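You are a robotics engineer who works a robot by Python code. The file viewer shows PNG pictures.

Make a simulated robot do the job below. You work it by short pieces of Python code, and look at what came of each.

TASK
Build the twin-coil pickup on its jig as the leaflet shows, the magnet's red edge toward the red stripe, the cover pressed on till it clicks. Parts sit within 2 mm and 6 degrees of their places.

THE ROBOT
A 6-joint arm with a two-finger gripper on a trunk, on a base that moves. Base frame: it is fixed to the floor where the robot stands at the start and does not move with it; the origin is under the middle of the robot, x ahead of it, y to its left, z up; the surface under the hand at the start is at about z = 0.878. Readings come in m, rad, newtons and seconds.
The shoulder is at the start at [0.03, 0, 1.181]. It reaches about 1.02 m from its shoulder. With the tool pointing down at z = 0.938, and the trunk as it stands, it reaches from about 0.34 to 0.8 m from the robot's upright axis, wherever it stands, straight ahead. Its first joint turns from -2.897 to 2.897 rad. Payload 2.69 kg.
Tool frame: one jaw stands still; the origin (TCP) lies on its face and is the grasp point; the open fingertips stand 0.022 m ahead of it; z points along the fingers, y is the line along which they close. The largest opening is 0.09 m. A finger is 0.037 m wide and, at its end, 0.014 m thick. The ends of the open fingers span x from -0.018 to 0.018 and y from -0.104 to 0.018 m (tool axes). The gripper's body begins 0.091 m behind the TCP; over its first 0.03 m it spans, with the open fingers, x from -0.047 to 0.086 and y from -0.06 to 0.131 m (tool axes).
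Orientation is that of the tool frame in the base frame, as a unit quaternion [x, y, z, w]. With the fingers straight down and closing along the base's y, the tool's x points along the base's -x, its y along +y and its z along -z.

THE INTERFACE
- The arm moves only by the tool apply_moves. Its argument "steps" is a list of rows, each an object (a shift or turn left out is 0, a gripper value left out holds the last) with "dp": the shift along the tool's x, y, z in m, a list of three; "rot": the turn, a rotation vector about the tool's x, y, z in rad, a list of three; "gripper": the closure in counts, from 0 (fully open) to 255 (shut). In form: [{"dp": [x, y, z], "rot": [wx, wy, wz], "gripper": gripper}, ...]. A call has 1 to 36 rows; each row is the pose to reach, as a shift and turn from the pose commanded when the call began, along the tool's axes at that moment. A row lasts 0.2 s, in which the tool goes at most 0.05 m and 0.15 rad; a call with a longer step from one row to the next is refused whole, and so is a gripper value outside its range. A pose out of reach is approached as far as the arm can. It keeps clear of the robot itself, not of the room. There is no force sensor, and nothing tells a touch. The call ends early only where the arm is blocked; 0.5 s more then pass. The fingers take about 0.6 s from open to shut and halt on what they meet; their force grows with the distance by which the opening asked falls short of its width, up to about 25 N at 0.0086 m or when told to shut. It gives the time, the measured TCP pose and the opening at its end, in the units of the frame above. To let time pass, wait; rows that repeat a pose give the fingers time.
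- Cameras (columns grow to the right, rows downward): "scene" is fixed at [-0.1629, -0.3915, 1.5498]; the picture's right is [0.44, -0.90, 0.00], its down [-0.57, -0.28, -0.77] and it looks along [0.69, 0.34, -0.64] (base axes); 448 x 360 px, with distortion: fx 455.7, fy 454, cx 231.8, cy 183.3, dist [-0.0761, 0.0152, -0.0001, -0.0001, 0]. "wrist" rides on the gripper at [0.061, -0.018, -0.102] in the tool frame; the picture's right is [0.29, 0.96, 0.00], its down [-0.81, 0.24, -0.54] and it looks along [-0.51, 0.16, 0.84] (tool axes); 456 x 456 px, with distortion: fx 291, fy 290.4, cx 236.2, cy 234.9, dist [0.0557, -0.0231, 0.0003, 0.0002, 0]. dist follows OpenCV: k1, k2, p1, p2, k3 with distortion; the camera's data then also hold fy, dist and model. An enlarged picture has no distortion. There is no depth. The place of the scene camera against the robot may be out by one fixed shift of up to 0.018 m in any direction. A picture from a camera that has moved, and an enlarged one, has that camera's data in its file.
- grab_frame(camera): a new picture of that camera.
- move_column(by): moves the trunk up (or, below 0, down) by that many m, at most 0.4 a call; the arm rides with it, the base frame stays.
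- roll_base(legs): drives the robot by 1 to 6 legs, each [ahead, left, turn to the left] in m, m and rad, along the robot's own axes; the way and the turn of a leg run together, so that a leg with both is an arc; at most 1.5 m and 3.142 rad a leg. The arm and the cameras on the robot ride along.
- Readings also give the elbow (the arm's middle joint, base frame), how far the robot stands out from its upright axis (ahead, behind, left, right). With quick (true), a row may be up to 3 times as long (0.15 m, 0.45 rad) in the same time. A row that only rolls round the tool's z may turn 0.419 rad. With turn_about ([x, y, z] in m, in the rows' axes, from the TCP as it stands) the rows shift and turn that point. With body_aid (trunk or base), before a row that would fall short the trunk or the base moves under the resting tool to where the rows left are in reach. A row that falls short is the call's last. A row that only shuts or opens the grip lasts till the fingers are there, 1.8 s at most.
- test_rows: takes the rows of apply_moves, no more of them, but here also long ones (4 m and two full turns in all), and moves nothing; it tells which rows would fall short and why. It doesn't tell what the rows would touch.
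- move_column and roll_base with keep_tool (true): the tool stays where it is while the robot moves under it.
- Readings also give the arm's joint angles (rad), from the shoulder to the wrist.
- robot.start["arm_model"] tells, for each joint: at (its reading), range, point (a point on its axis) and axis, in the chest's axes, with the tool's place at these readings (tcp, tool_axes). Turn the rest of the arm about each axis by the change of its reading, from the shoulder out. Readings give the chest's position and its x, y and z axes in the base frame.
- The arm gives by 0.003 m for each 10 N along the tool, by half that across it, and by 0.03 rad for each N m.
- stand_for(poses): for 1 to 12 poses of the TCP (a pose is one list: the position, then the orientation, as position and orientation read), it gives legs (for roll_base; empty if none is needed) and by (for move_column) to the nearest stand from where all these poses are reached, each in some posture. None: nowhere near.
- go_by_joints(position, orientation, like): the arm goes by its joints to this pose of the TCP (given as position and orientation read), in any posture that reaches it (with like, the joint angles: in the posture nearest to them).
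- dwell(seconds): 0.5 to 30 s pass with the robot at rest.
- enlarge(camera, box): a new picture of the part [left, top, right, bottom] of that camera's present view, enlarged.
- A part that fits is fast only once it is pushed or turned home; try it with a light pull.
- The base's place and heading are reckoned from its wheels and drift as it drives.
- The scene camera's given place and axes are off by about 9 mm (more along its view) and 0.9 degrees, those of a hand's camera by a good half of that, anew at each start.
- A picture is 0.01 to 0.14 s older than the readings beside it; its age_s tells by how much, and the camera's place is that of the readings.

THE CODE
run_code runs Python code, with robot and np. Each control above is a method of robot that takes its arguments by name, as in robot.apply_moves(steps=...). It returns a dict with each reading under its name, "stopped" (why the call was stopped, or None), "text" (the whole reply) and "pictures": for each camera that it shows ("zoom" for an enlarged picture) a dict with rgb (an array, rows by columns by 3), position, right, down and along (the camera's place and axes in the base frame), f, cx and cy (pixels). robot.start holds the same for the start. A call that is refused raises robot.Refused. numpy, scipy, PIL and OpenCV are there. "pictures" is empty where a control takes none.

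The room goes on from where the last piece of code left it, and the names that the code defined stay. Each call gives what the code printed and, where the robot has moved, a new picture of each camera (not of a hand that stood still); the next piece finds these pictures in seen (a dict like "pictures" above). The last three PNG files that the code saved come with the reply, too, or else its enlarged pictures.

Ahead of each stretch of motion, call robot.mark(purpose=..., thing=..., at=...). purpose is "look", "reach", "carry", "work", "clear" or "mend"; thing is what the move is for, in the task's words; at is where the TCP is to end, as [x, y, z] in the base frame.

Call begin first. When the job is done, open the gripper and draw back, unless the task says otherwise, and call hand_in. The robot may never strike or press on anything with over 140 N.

Request:
begin()

```text
The code runs in /workdir/runs/start0.
time: 0.0
position: [0.3474, -0.2914, 1.2268]
orientation: [0.0, 1.0, 0.0, -0.001]
gripper_width: 0.0899
joint angles: [0.745, 0.073, 0.0, 1.916, 0.0, 1.15, -0.745]
elbow: [0.0802, -0.0478, 1.5812]
trunk travel left (down, up): [-0.25, 0.29]
robot x, y, heading: [-0.0012, 0.0024, 0.001]
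stands out: [0.407, 0.27, 0.27, 0.398]
chest position: [0.0024, -0.0017, 1.1813]
chest axes: [[1.0, 0.0, -0.0016], [0.0, 1.0, 0.0012], [0.0016, -0.0012, 1.0]]
at 0 s; pictures: scene, wrist
```

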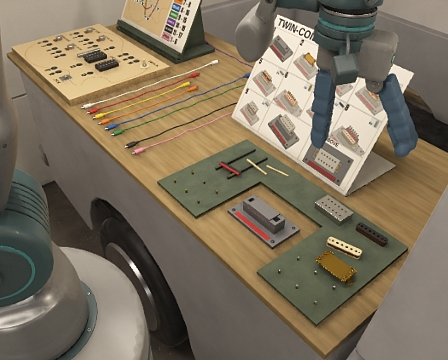

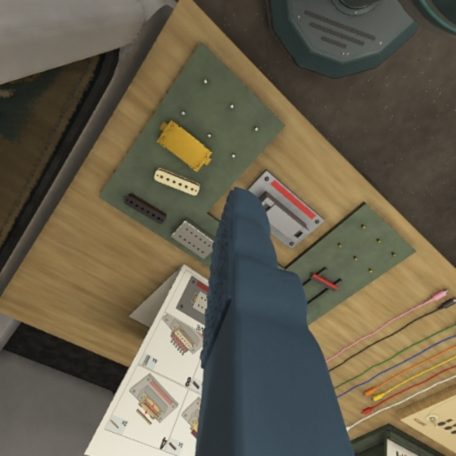

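```python
print(robot.start.keys())
for k,v in robot.start.items():
    if k!='pictures': print(k, v)
for c,p in robot.start['pictures'].items():
    print(c,{k:(v if k!='rgb' else v.shape) for k,v in p.items()})
r=robot.enlarge(camera='scene',box=[230,10,420,200])
r=robot.enlarge(camera='scene',box=[150,135,300,255])
r=robot.enlarge(camera='scene',box=[250,185,410,330])
```

```text
dict_keys(['stopped', 'text', 'time', 'position', 'orientation', 'gripper_width', 'joint angles', 'elbow', 'trunk travel left (down, up)', 'robot x, y, heading', 'stands out', 'chest position', 'chest axes', 'pictures', 'arm_model'])
stopped None
text time: 0.0
position: [0.3474, -0.2914, 1.2268]
orientation: [0.0, 1.0, 0.0, -0.001]
gripper_width: 0.0899
joint angles: [0.745, 0.073, 0.0, 1.916, 0.0, 1.15, -0.745]
elbow: [0.0802, -0.0478, 1.5812]
trunk travel left (down, up): [-0.25, 0.29]
robot x, y, heading: [-0.0012, 0.0024, 0.001]
stands out: [0.407, 0.27, 0.27, 0.398]
chest position: [0.0024, -0.0017, 1.1813]
chest axes: [[1.0, 0.0, -0.0016], [0.0, 1.0, 0.0012], [0.0016, -0.0012, 1.0]]
time 0.0
position [0.3474, -0.2914, 1.2268]
orientation [0.0, 1.0, 0.0, -0.001]
gripper_width 0.0899
joint angles [0.745, 0.073, 0.0, 1.916, 0.0, 1.15, -0.745]
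elbow [0.0802, -0.0478, 1.5812]
trunk travel left (down, up) [-0.25, 0.29]
robot x, y, heading [-0.0012, 0.0024, 0.001]
stands out [0.407, 0.27, 0.27, 0.398]
chest position [0.0024, -0.0017, 1.1813]
chest axes [[1.0, 0.0, -0.0016], [0.0, 1.0, 0.0012], [0.0016, -0.0012, 1.0]]
arm_model {'at': [0.74473, 0.07418, 0.0, 1.9162, 0.00017, 1.15052, -0.74491], 'range': [[-2.86234, 2.86234], [-1.46608, 2.05949], [0.0, 0.0], [0.03491, 2.56563], [-2.86234, 2.86234], [-2.00713, 2.00713], [-3.00197, 3.00197]], 'point': [[0.0284, 0.0012, -0.1724], [0.0281, 0.0014, 0.0007], [0.0345, -0.0046, 0.1221], [0.0785, -0.0453, 0.4024], [0.1708, -0.1304, 0.39], [0.3419, -0.2881, 0.2867], [0.3421, -0.2882, 0.2167]], 'axis': [[0.0016, -0.0012, -1.0], [0.6778, 0.7352, 0.0003], [0.0, 0.0, 0.0], [0.6778, 0.7352, 0.0003], [0.6721, -0.6195, -0.4056], [0.6779, 0.7352, 0.0005], [0.0023, -0.0015, -1.0]], 'slides': [False, False, False, False, False, False, False], 'tcp': [0.3425, -0.2884, 0.0487], 'tool_axes': [[-1.0, 0.0, -0.0023], [0.0, 1.0, -0.0015], [0.0023, -0.0015, -1.0]]}
scene {'position': array([-0.1629, -0.3915,  1.5498]), 'right': array([ 0.4382, -0.8989,  0.    ]), 'down': array([-0.5722, -0.2789, -0.7713]), 'along': array([ 0.6933,  0.3379, -0.6365]), 'f': 455.7, 'cx': 231.8, 'cy': 183.3, 'fy': 454.0, 'dist': array([-0.0761,  0.0152, -0.0001, -0.0001,  0.    ]), 'model': 'radial', 'age_s': 0.117, 'rgb': (360, 448, 3)}
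wrist {'position': array([ 0.285 , -0.3096,  1.3301]), 'right': array([-2.876e-01,  9.577e-01, -4.000e-04]), 'down': array([0.8086, 0.2431, 0.5358]), 'along': array([ 0.5132,  0.1538, -0.8443]), 'f': 291.0, 'cx': 236.2, 'cy': 234.9, 'fy': 290.4, 'dist': array([ 0.0557, -0.0231,  0.0003,  0.0002,  0.    ]), 'model': 'radial', 'age_s': 0.122, 'rgb': (456, 456, 3)}
at 0 s; pictures: 002_zoom.png, 003_zoom.png, 004_zoom.png
```

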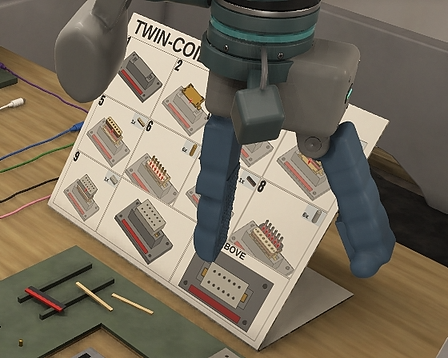

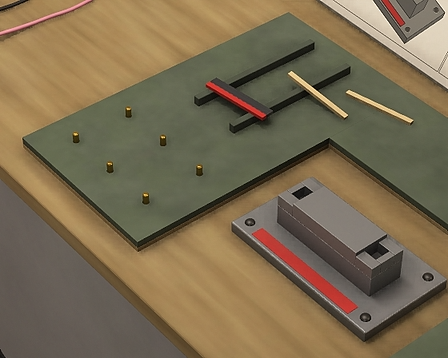

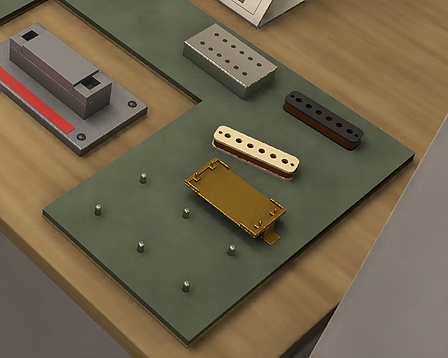

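```python
import cv2, os
from PIL import Image
def zoom(cam,box,name=None,scale=2):
    r=robot.enlarge(camera=cam,box=box)
    p=r['pictures']['zoom']
    if name:
        im=Image.fromarray(p['rgb']); im=im.resize((int(im.width*scale),int(im.height*scale)),Image.LANCZOS); im.save(name)
    return p
p=zoom('scene',[260,20,335,80],'a.png')
print({k:(v if k!='rgb' else v.shape) for k,v in p.items()})
p=zoom('scene',[245,55,320,115],'b.png')
p=zoom('scene',[232,95,307,155],'c.png')
```

```text
{'position': array([-0.1629, -0.3915,  1.5498]), 'right': array([ 0.4382, -0.8989,  0.    ]), 'down': array([-0.5722, -0.2789, -0.7713]), 'along': array([ 0.6933,  0.3379, -0.6365]), 'f': 2633.6, 'cx': -160.3, 'cy': 959.9, 'age_s': 0.117, 'rgb': (358, 448, 3)}
at 0 s; pictures: a.png, b.png, c.png
```

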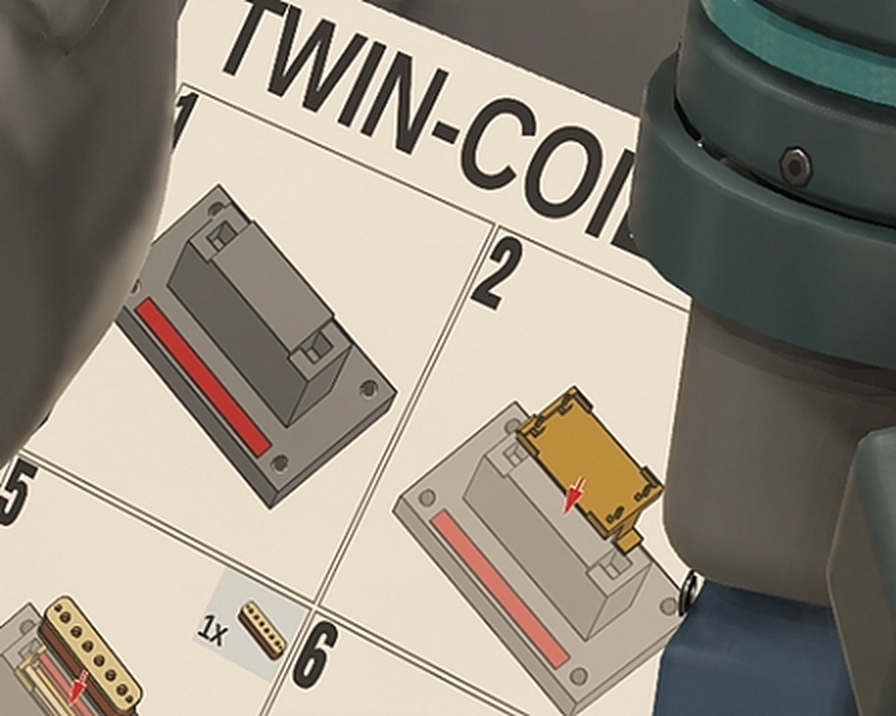

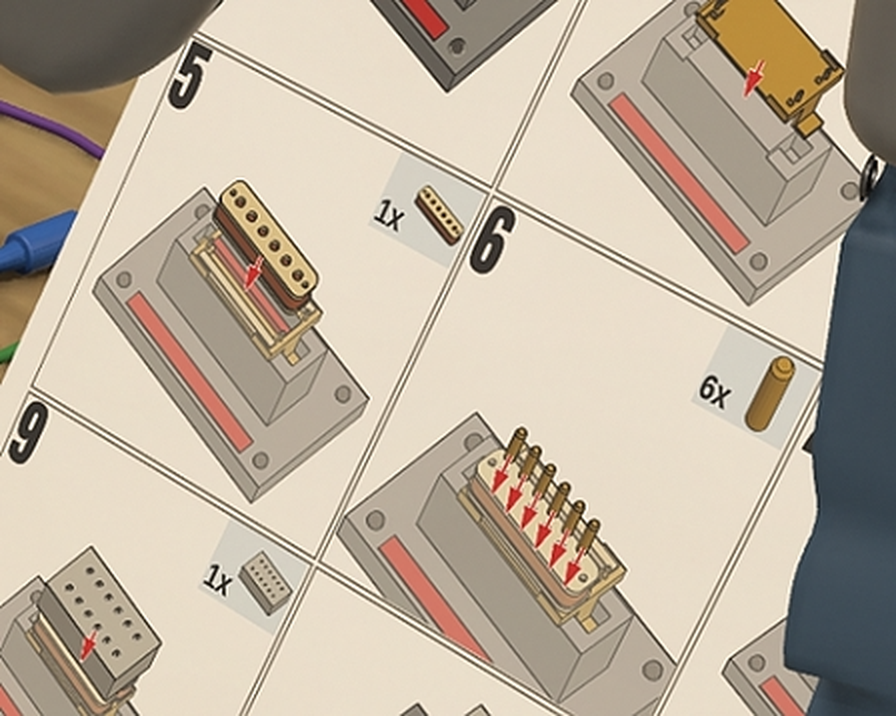

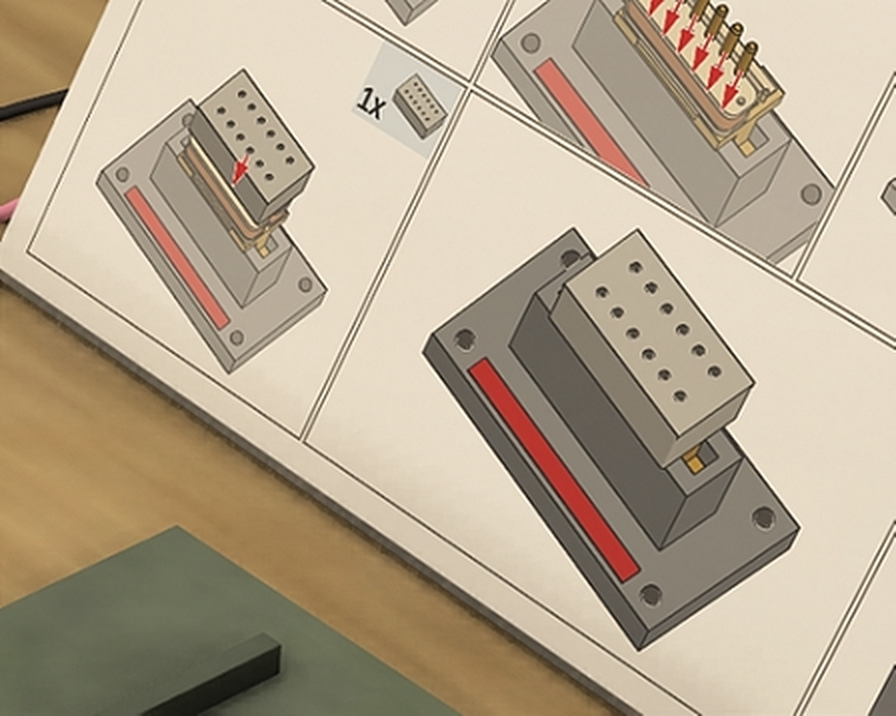

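```python
p=zoom('scene',[325,55,400,115],'a.png')
p=zoom('scene',[315,95,390,155],'b.png')
p=zoom('scene',[295,135,370,195],'c.png')
```

```text
at 0 s; pictures: a.png, b.png, c.png
```

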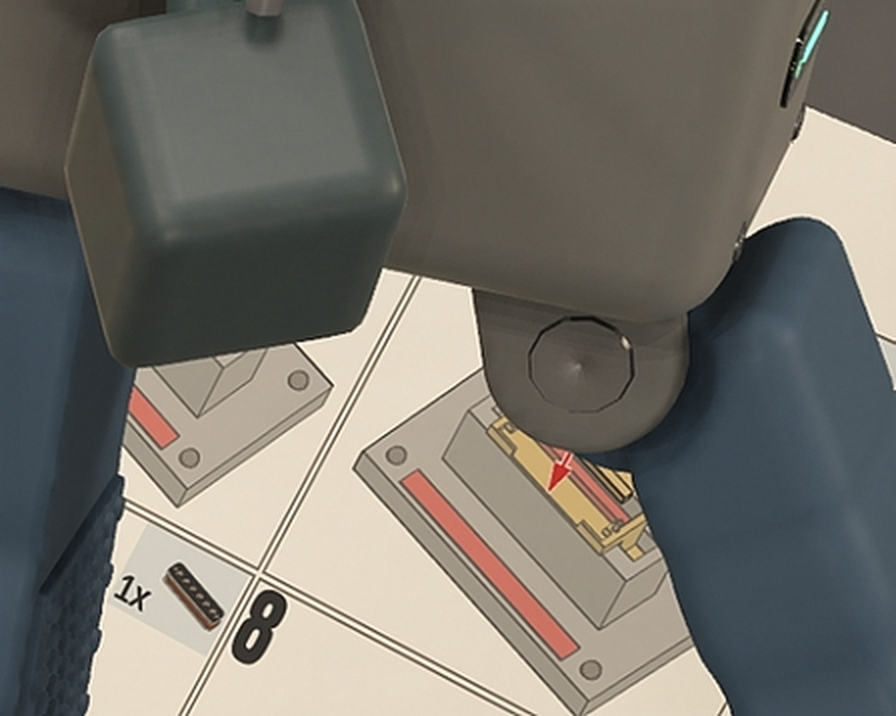

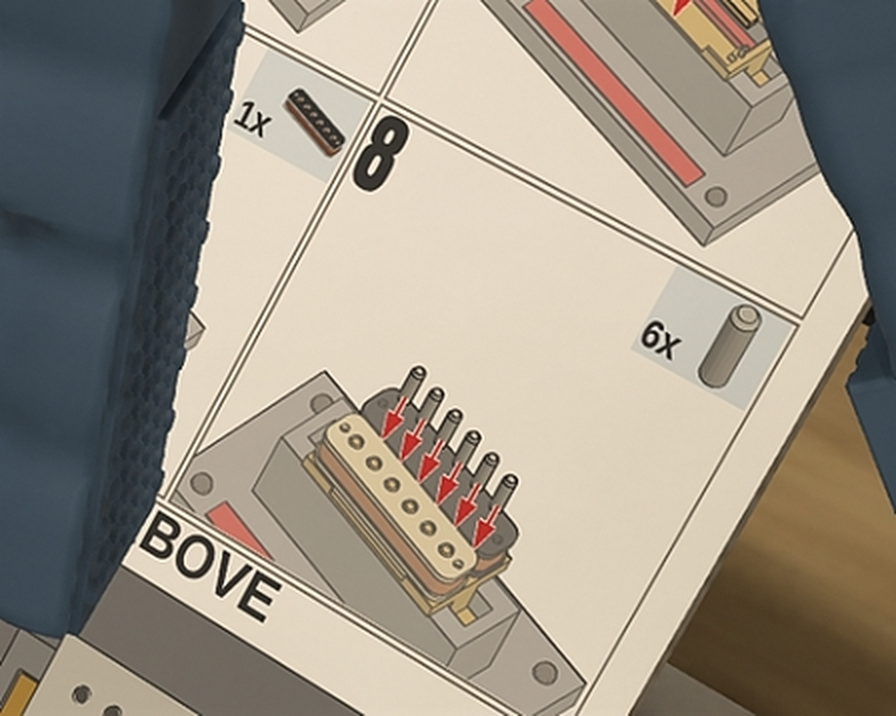

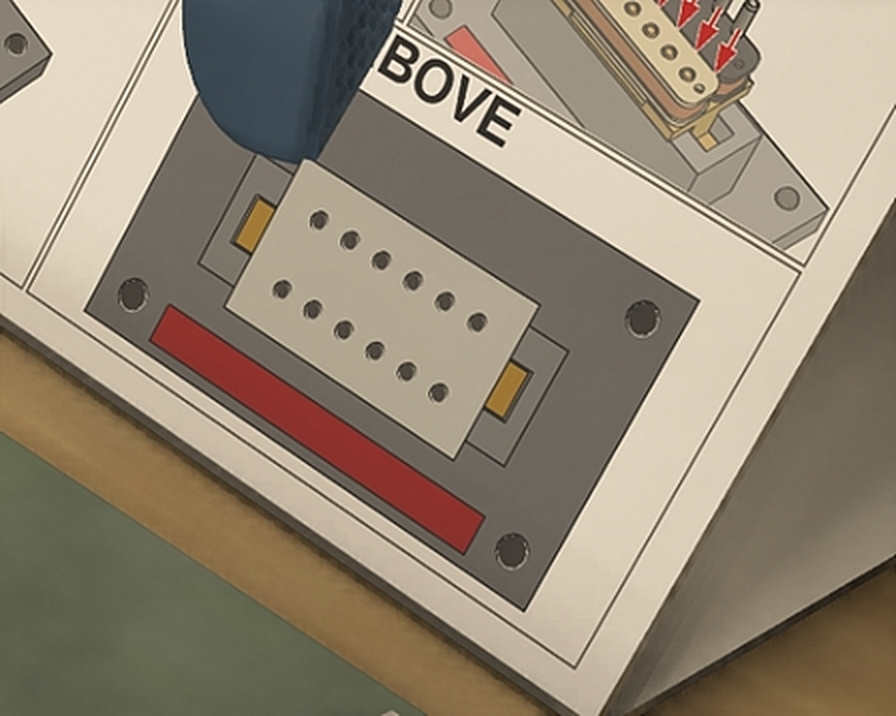

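```python
p=zoom('wrist',[100,366,190,456],'a.png')
p=zoom('wrist',[130,290,220,380],'b.png')
p=zoom('wrist',[140,370,226,456],'c.png')
```

```text
at 0 s; pictures: a.png, b.png, c.png
```

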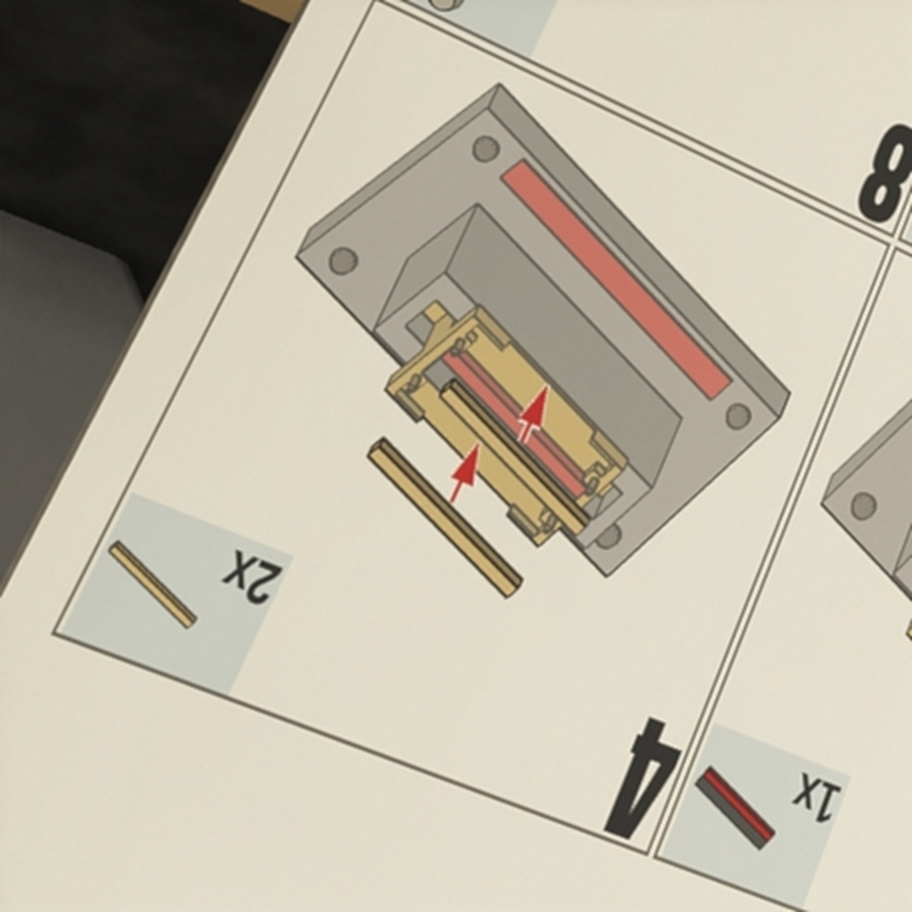

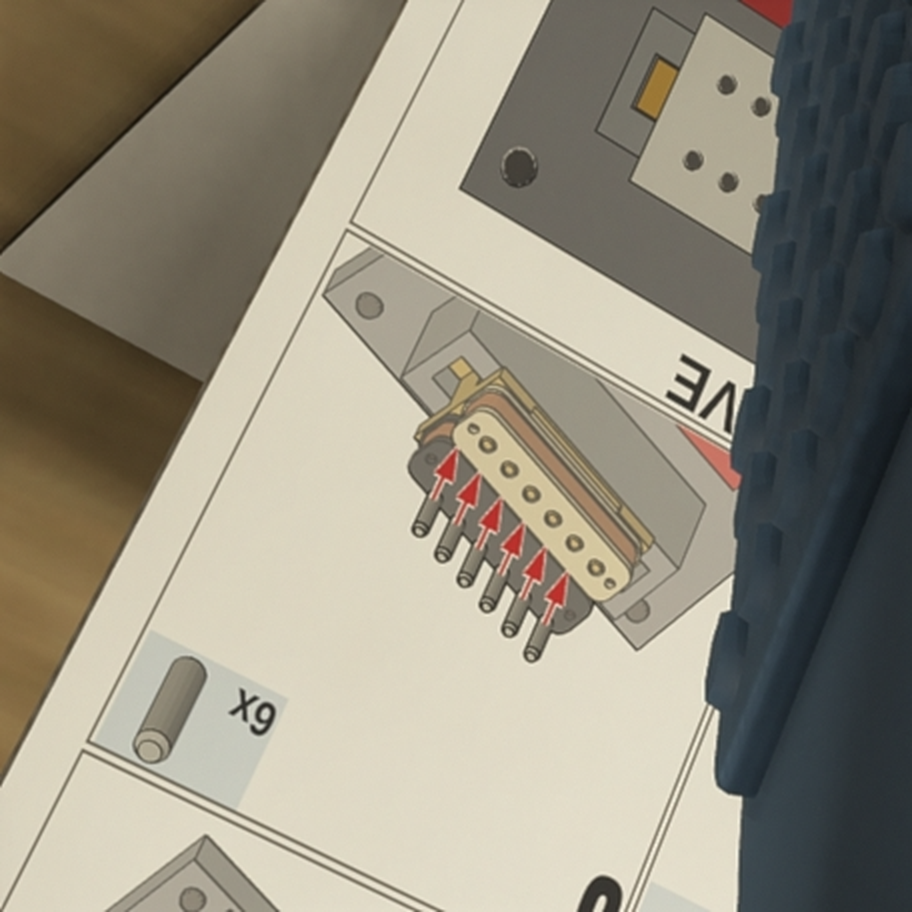

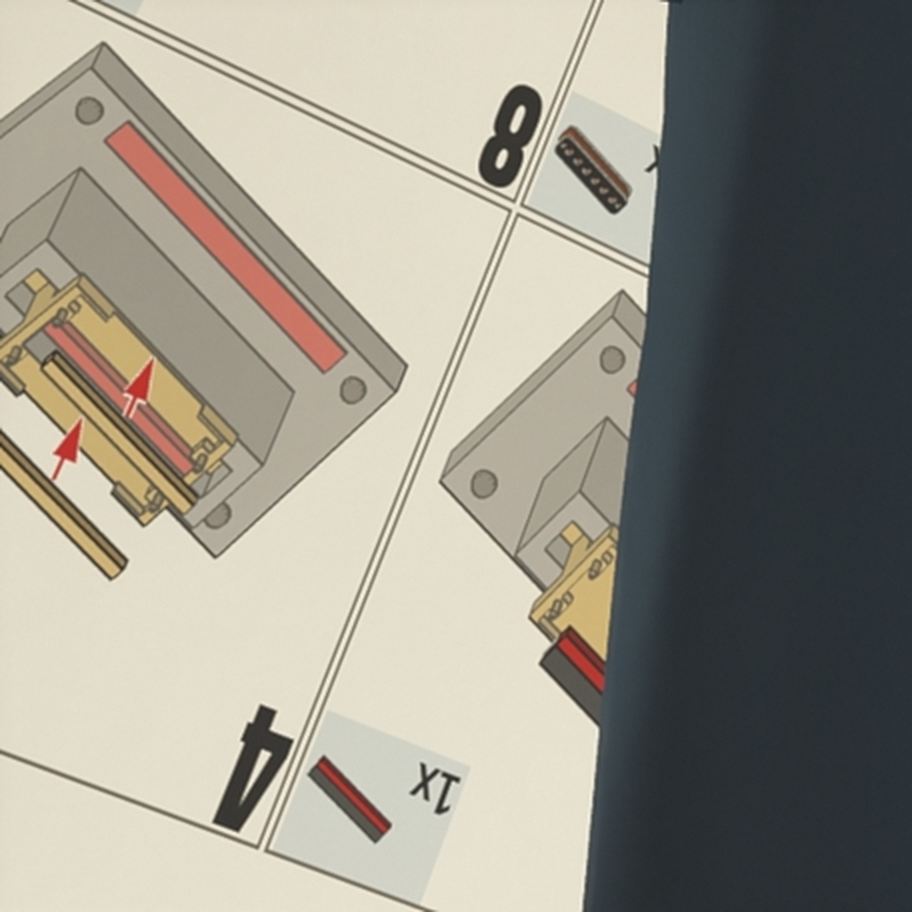

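```python
p=zoom('scene',[222,185,302,250],'a.png')
p=zoom('scene',[300,225,375,290],'b.png')
p=zoom('scene',[205,140,290,195],'c.png')
```

```text
at 0 s; pictures: a.png, b.png, c.png
```

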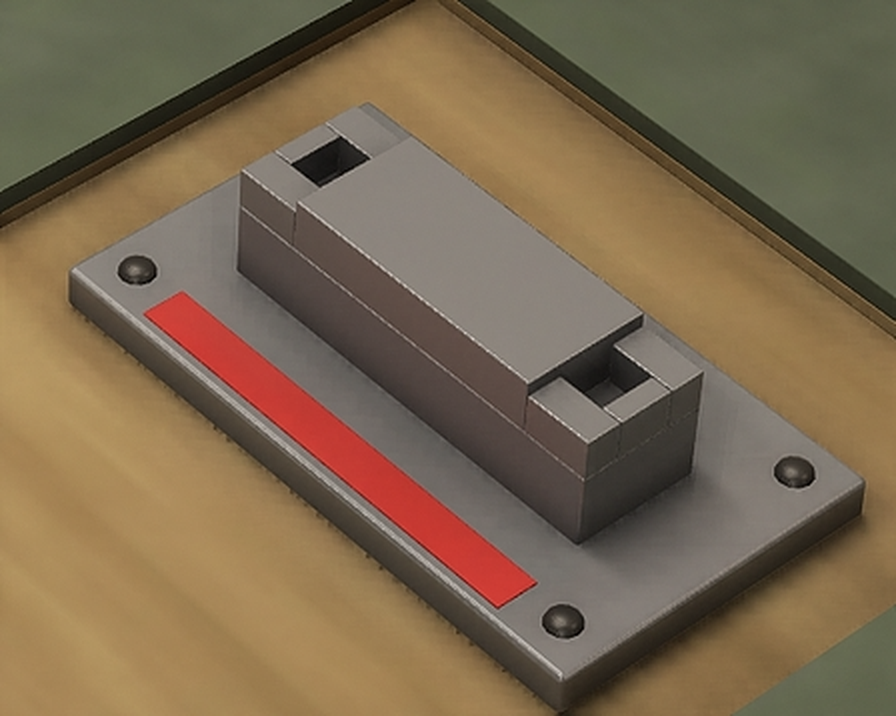

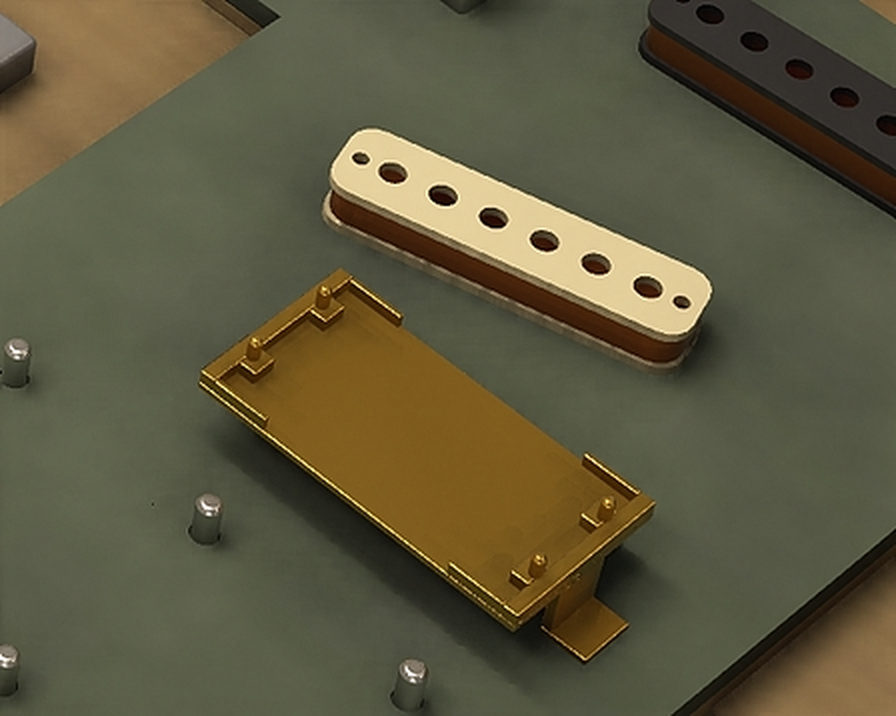

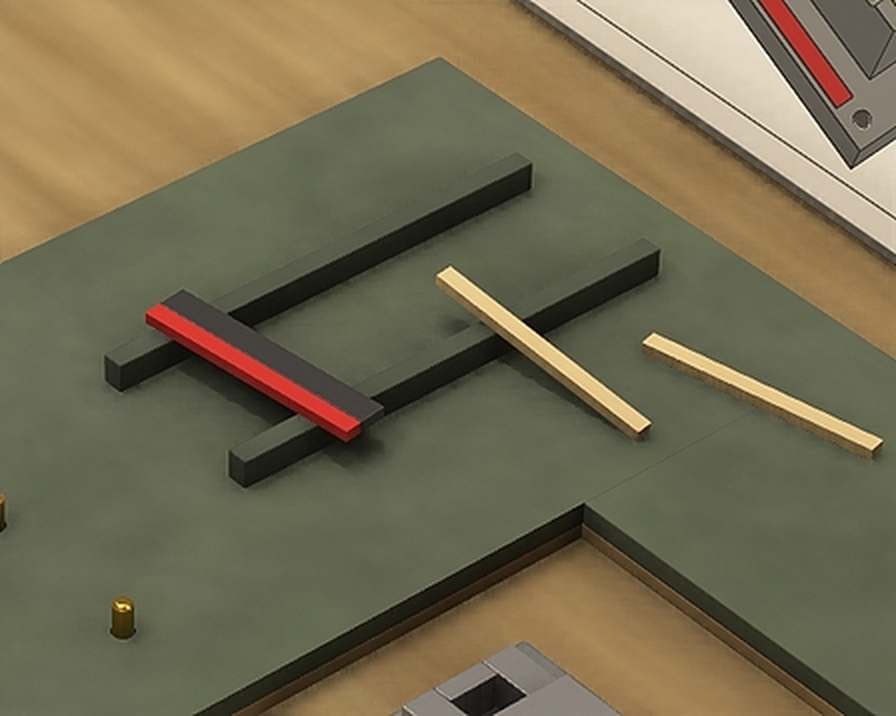

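```python
p=zoom('wrist',[145,110,225,200],'a.png')
p=zoom('wrist',[245,165,330,250],'b.png')
p=zoom('wrist',[115,180,220,270],'c.png')
```

```text
at 0 s; pictures: a.png, b.png, c.png
```

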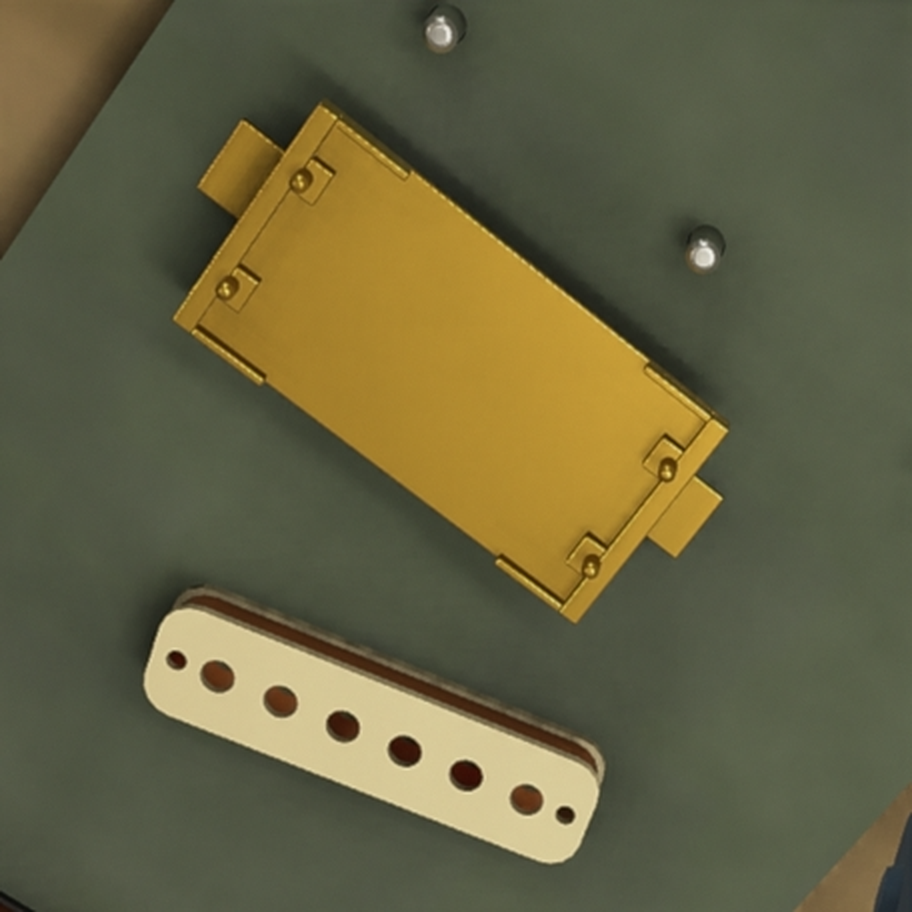

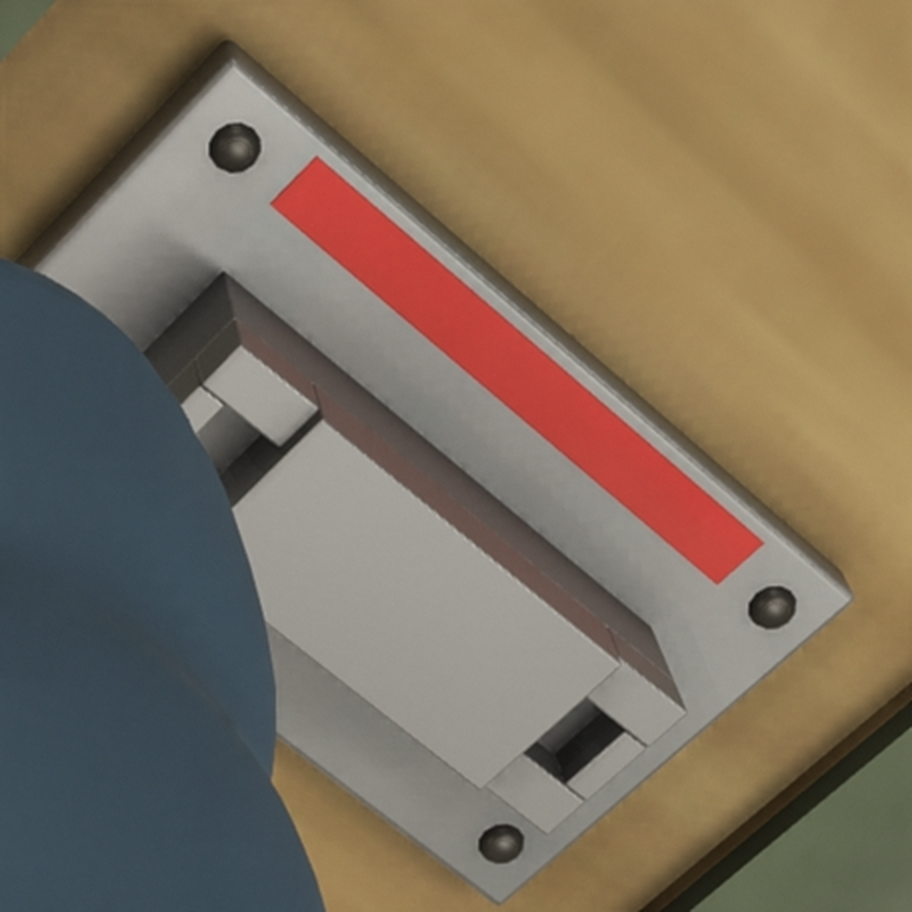

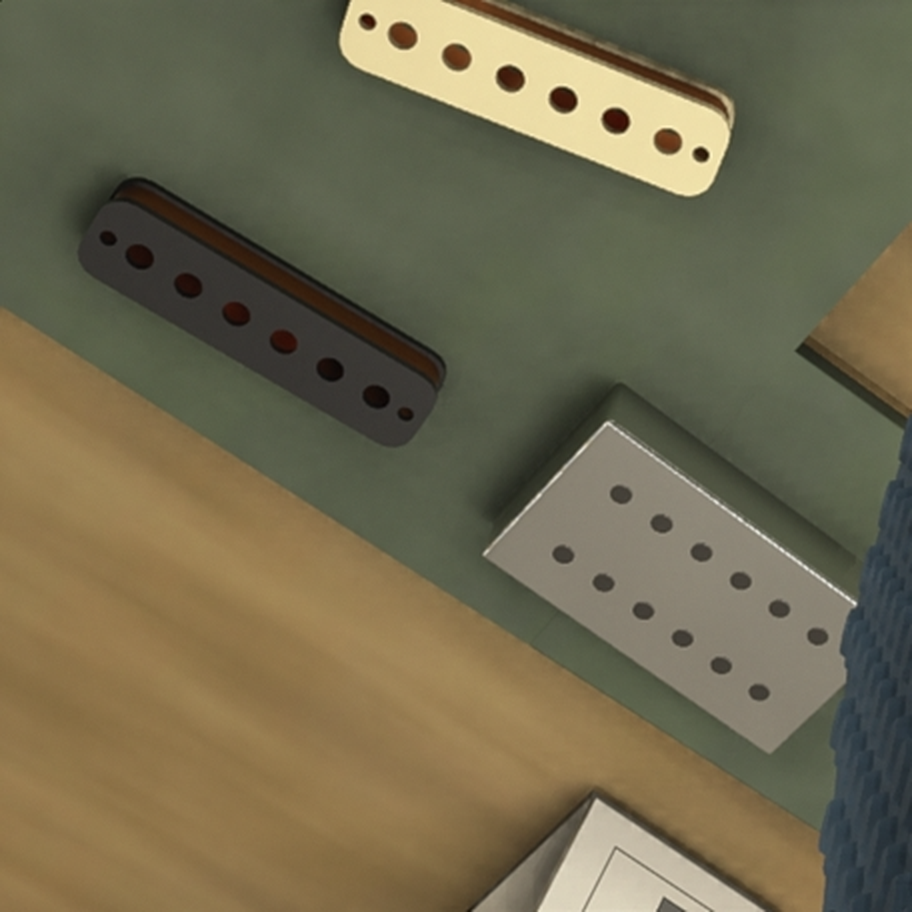

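```python
import pickle, time
from scipy.spatial.transform import Rotation as Rot
np.set_printoptions(precision=4,suppress=True,linewidth=160)
def show(p,name,scale=2):
    im=Image.fromarray(p['rgb'] if isinstance(p,dict) else p)
    if scale!=1: im=im.resize((int(im.width*scale),int(im.height*scale)),Image.LANCZOS)
    im.save(name)
t=time.time()
p=zoom('scene',[300,60,430,165],'a.png')
p=zoom('scene',[295,100,355,160],'b.png')
p=zoom('scene',[372,100,432,160],'c.png')
print(time.time()-t)
r=robot.grab_frame(camera='wrist')
print(r.keys()); print(r['text'])
```

```text
4.890852928161621
dict_keys(['stopped', 'text', 'taken', 'pictures'])
taken
at 0 s; pictures: a.png, b.png, c.png
```

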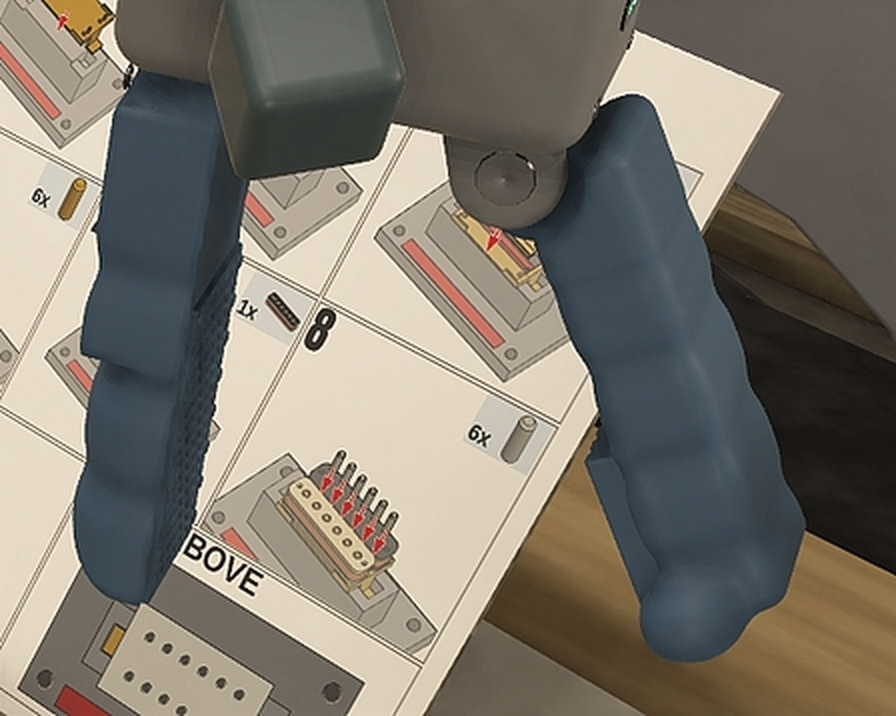

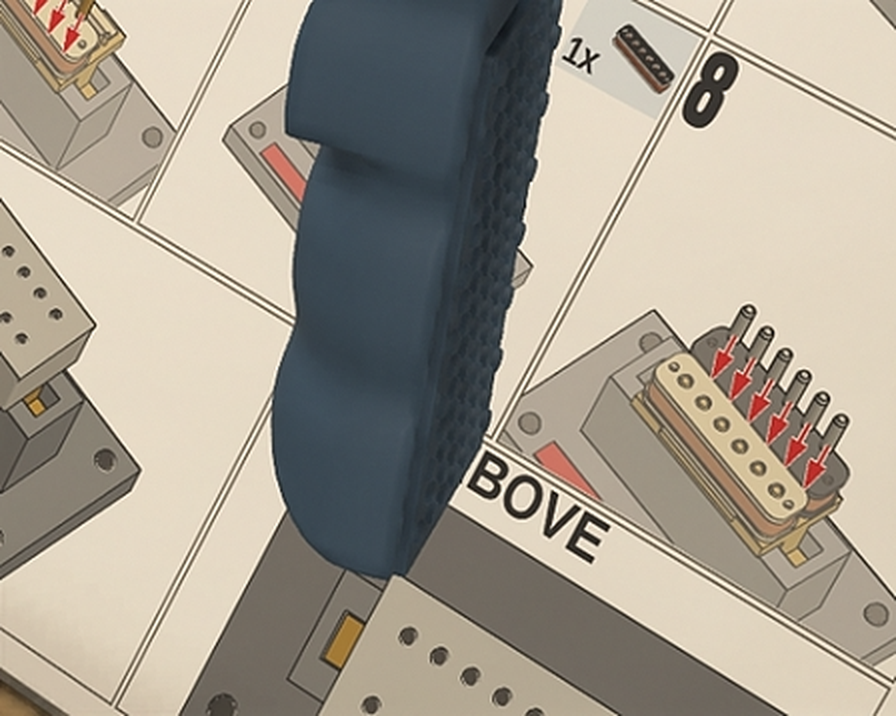

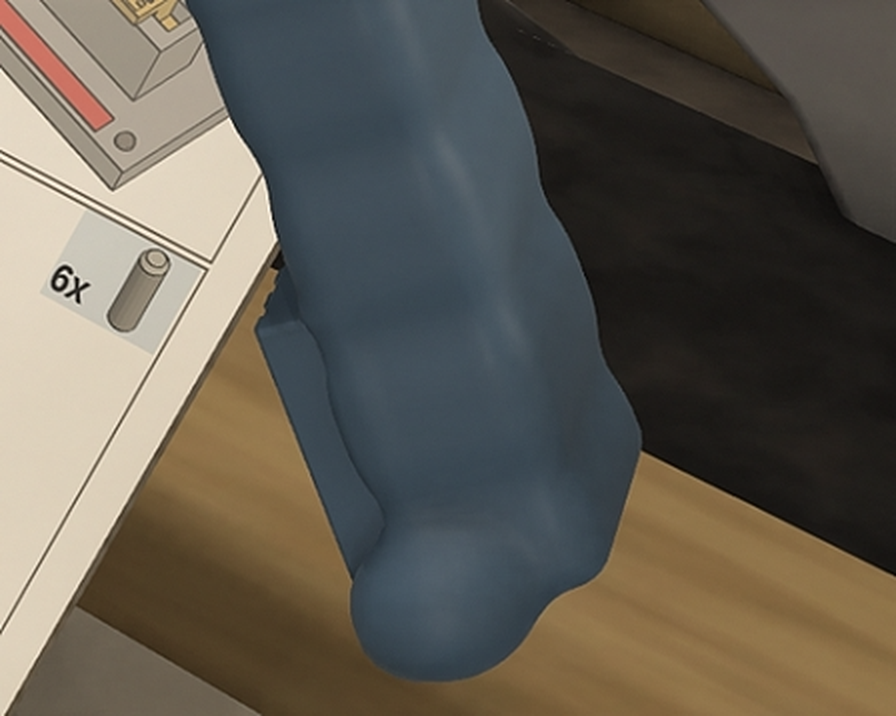

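```python
def Rof(p): return np.array([p['right'],p['down'],p['along']])  # world->cam rows
def mosaic(cam,box,S=6,tile=74):
    """undistorted mosaic; returns dict with rgb,f,cx,cy and camera pose"""
    l,t,r_,b=box
    nx=int(np.ceil((r_-l)/(tile-6))); ny=int(np.ceil((b-t)/(tile-6)))
    W,H=(448,360) if cam=='scene' else (456,456)
    th=tile*H/W
    ny=int(np.ceil((b-t)/(th-6)))
    ps=[]
    for j in range(ny):
        for i in range(nx):
            cx=l+(i+.5)*(r_-l)/nx; cy=t+(j+.5)*(b-t)/ny
            x0=int(np.clip(cx-tile/2,0,W-tile)); y0=int(np.clip(cy-th/2,0,H-th))
            ps.append(robot.enlarge(camera=cam,box=[x0,y0,x0+tile,int(y0+th)])['pictures']['zoom'])
    F=(455.7 if cam=='scene' else 291.)*S
    u0=min(-p['cx']/p['f'] for p in ps); v0=min(-p['cy']/p['f'] for p in ps)
    u1=max((p['rgb'].shape[1]-p['cx'])/p['f'] for p in ps); v1=max((p['rgb'].shape[0]-p['cy'])/p['f'] for p in ps)
    Wm=int((u1-u0)*F); Hm=int((v1-v0)*F); cxm=-u0*F; cym=-v0*F
    acc=np.zeros((Hm,Wm,3),np.float32); ws=np.zeros((Hm,Wm),np.float32)
    for p in ps:
        s=F/p['f']; M=np.array([[s,0,cxm-s*p['cx']],[0,s,cym-s*p['cy']]])
        h,w=p['rgb'].shape[:2]
        yy,xx=np.mgrid[:h,:w]; wt=np.minimum(np.minimum(xx,w-1-xx),np.minimum(yy,h-1-yy)).astype(np.float32); wt=np.clip(wt-1,0,20)**2+1e-4
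        a=cv2.warpAffine(p['rgb'].astype(np.float32),M,(Wm,Hm),flags=cv2.INTER_CUBIC,borderMode=cv2.BORDER_REPLICATE); k=cv2.warpAffine(wt,M,(Wm,Hm))
        acc+=a*k[...,None]; ws+=k
    out=dict(ps[0]); out.update(rgb=np.clip(acc/np.maximum(ws,1e-6)[...,None],0,255).astype(np.uint8),f=F,cx=cxm,cy=cym,cam=cam,tiles=ps)
    return out
V={}
V['s0']=mosaic('scene',[155,135,410,325])
V['w0']=mosaic('wrist',[100,40,420,330])
for k in V: print(k,V[k]['rgb'].shape,V[k]['cx'],V[k]['cy'],len(V[k]['tiles']))
show(V['s0'],'a.png',1); show(V['w0'],'b.png',1)
pickle.dump(V,open('V.pkl','wb'))
```

```text
s0 (1234, 1626, 3) 504.2225175860792 333.61780541385855 16
w0 (1816, 1958, 3) 840.8969123783032 1200.0079404466503 25
at 0 s; pictures: a.png, b.png
```

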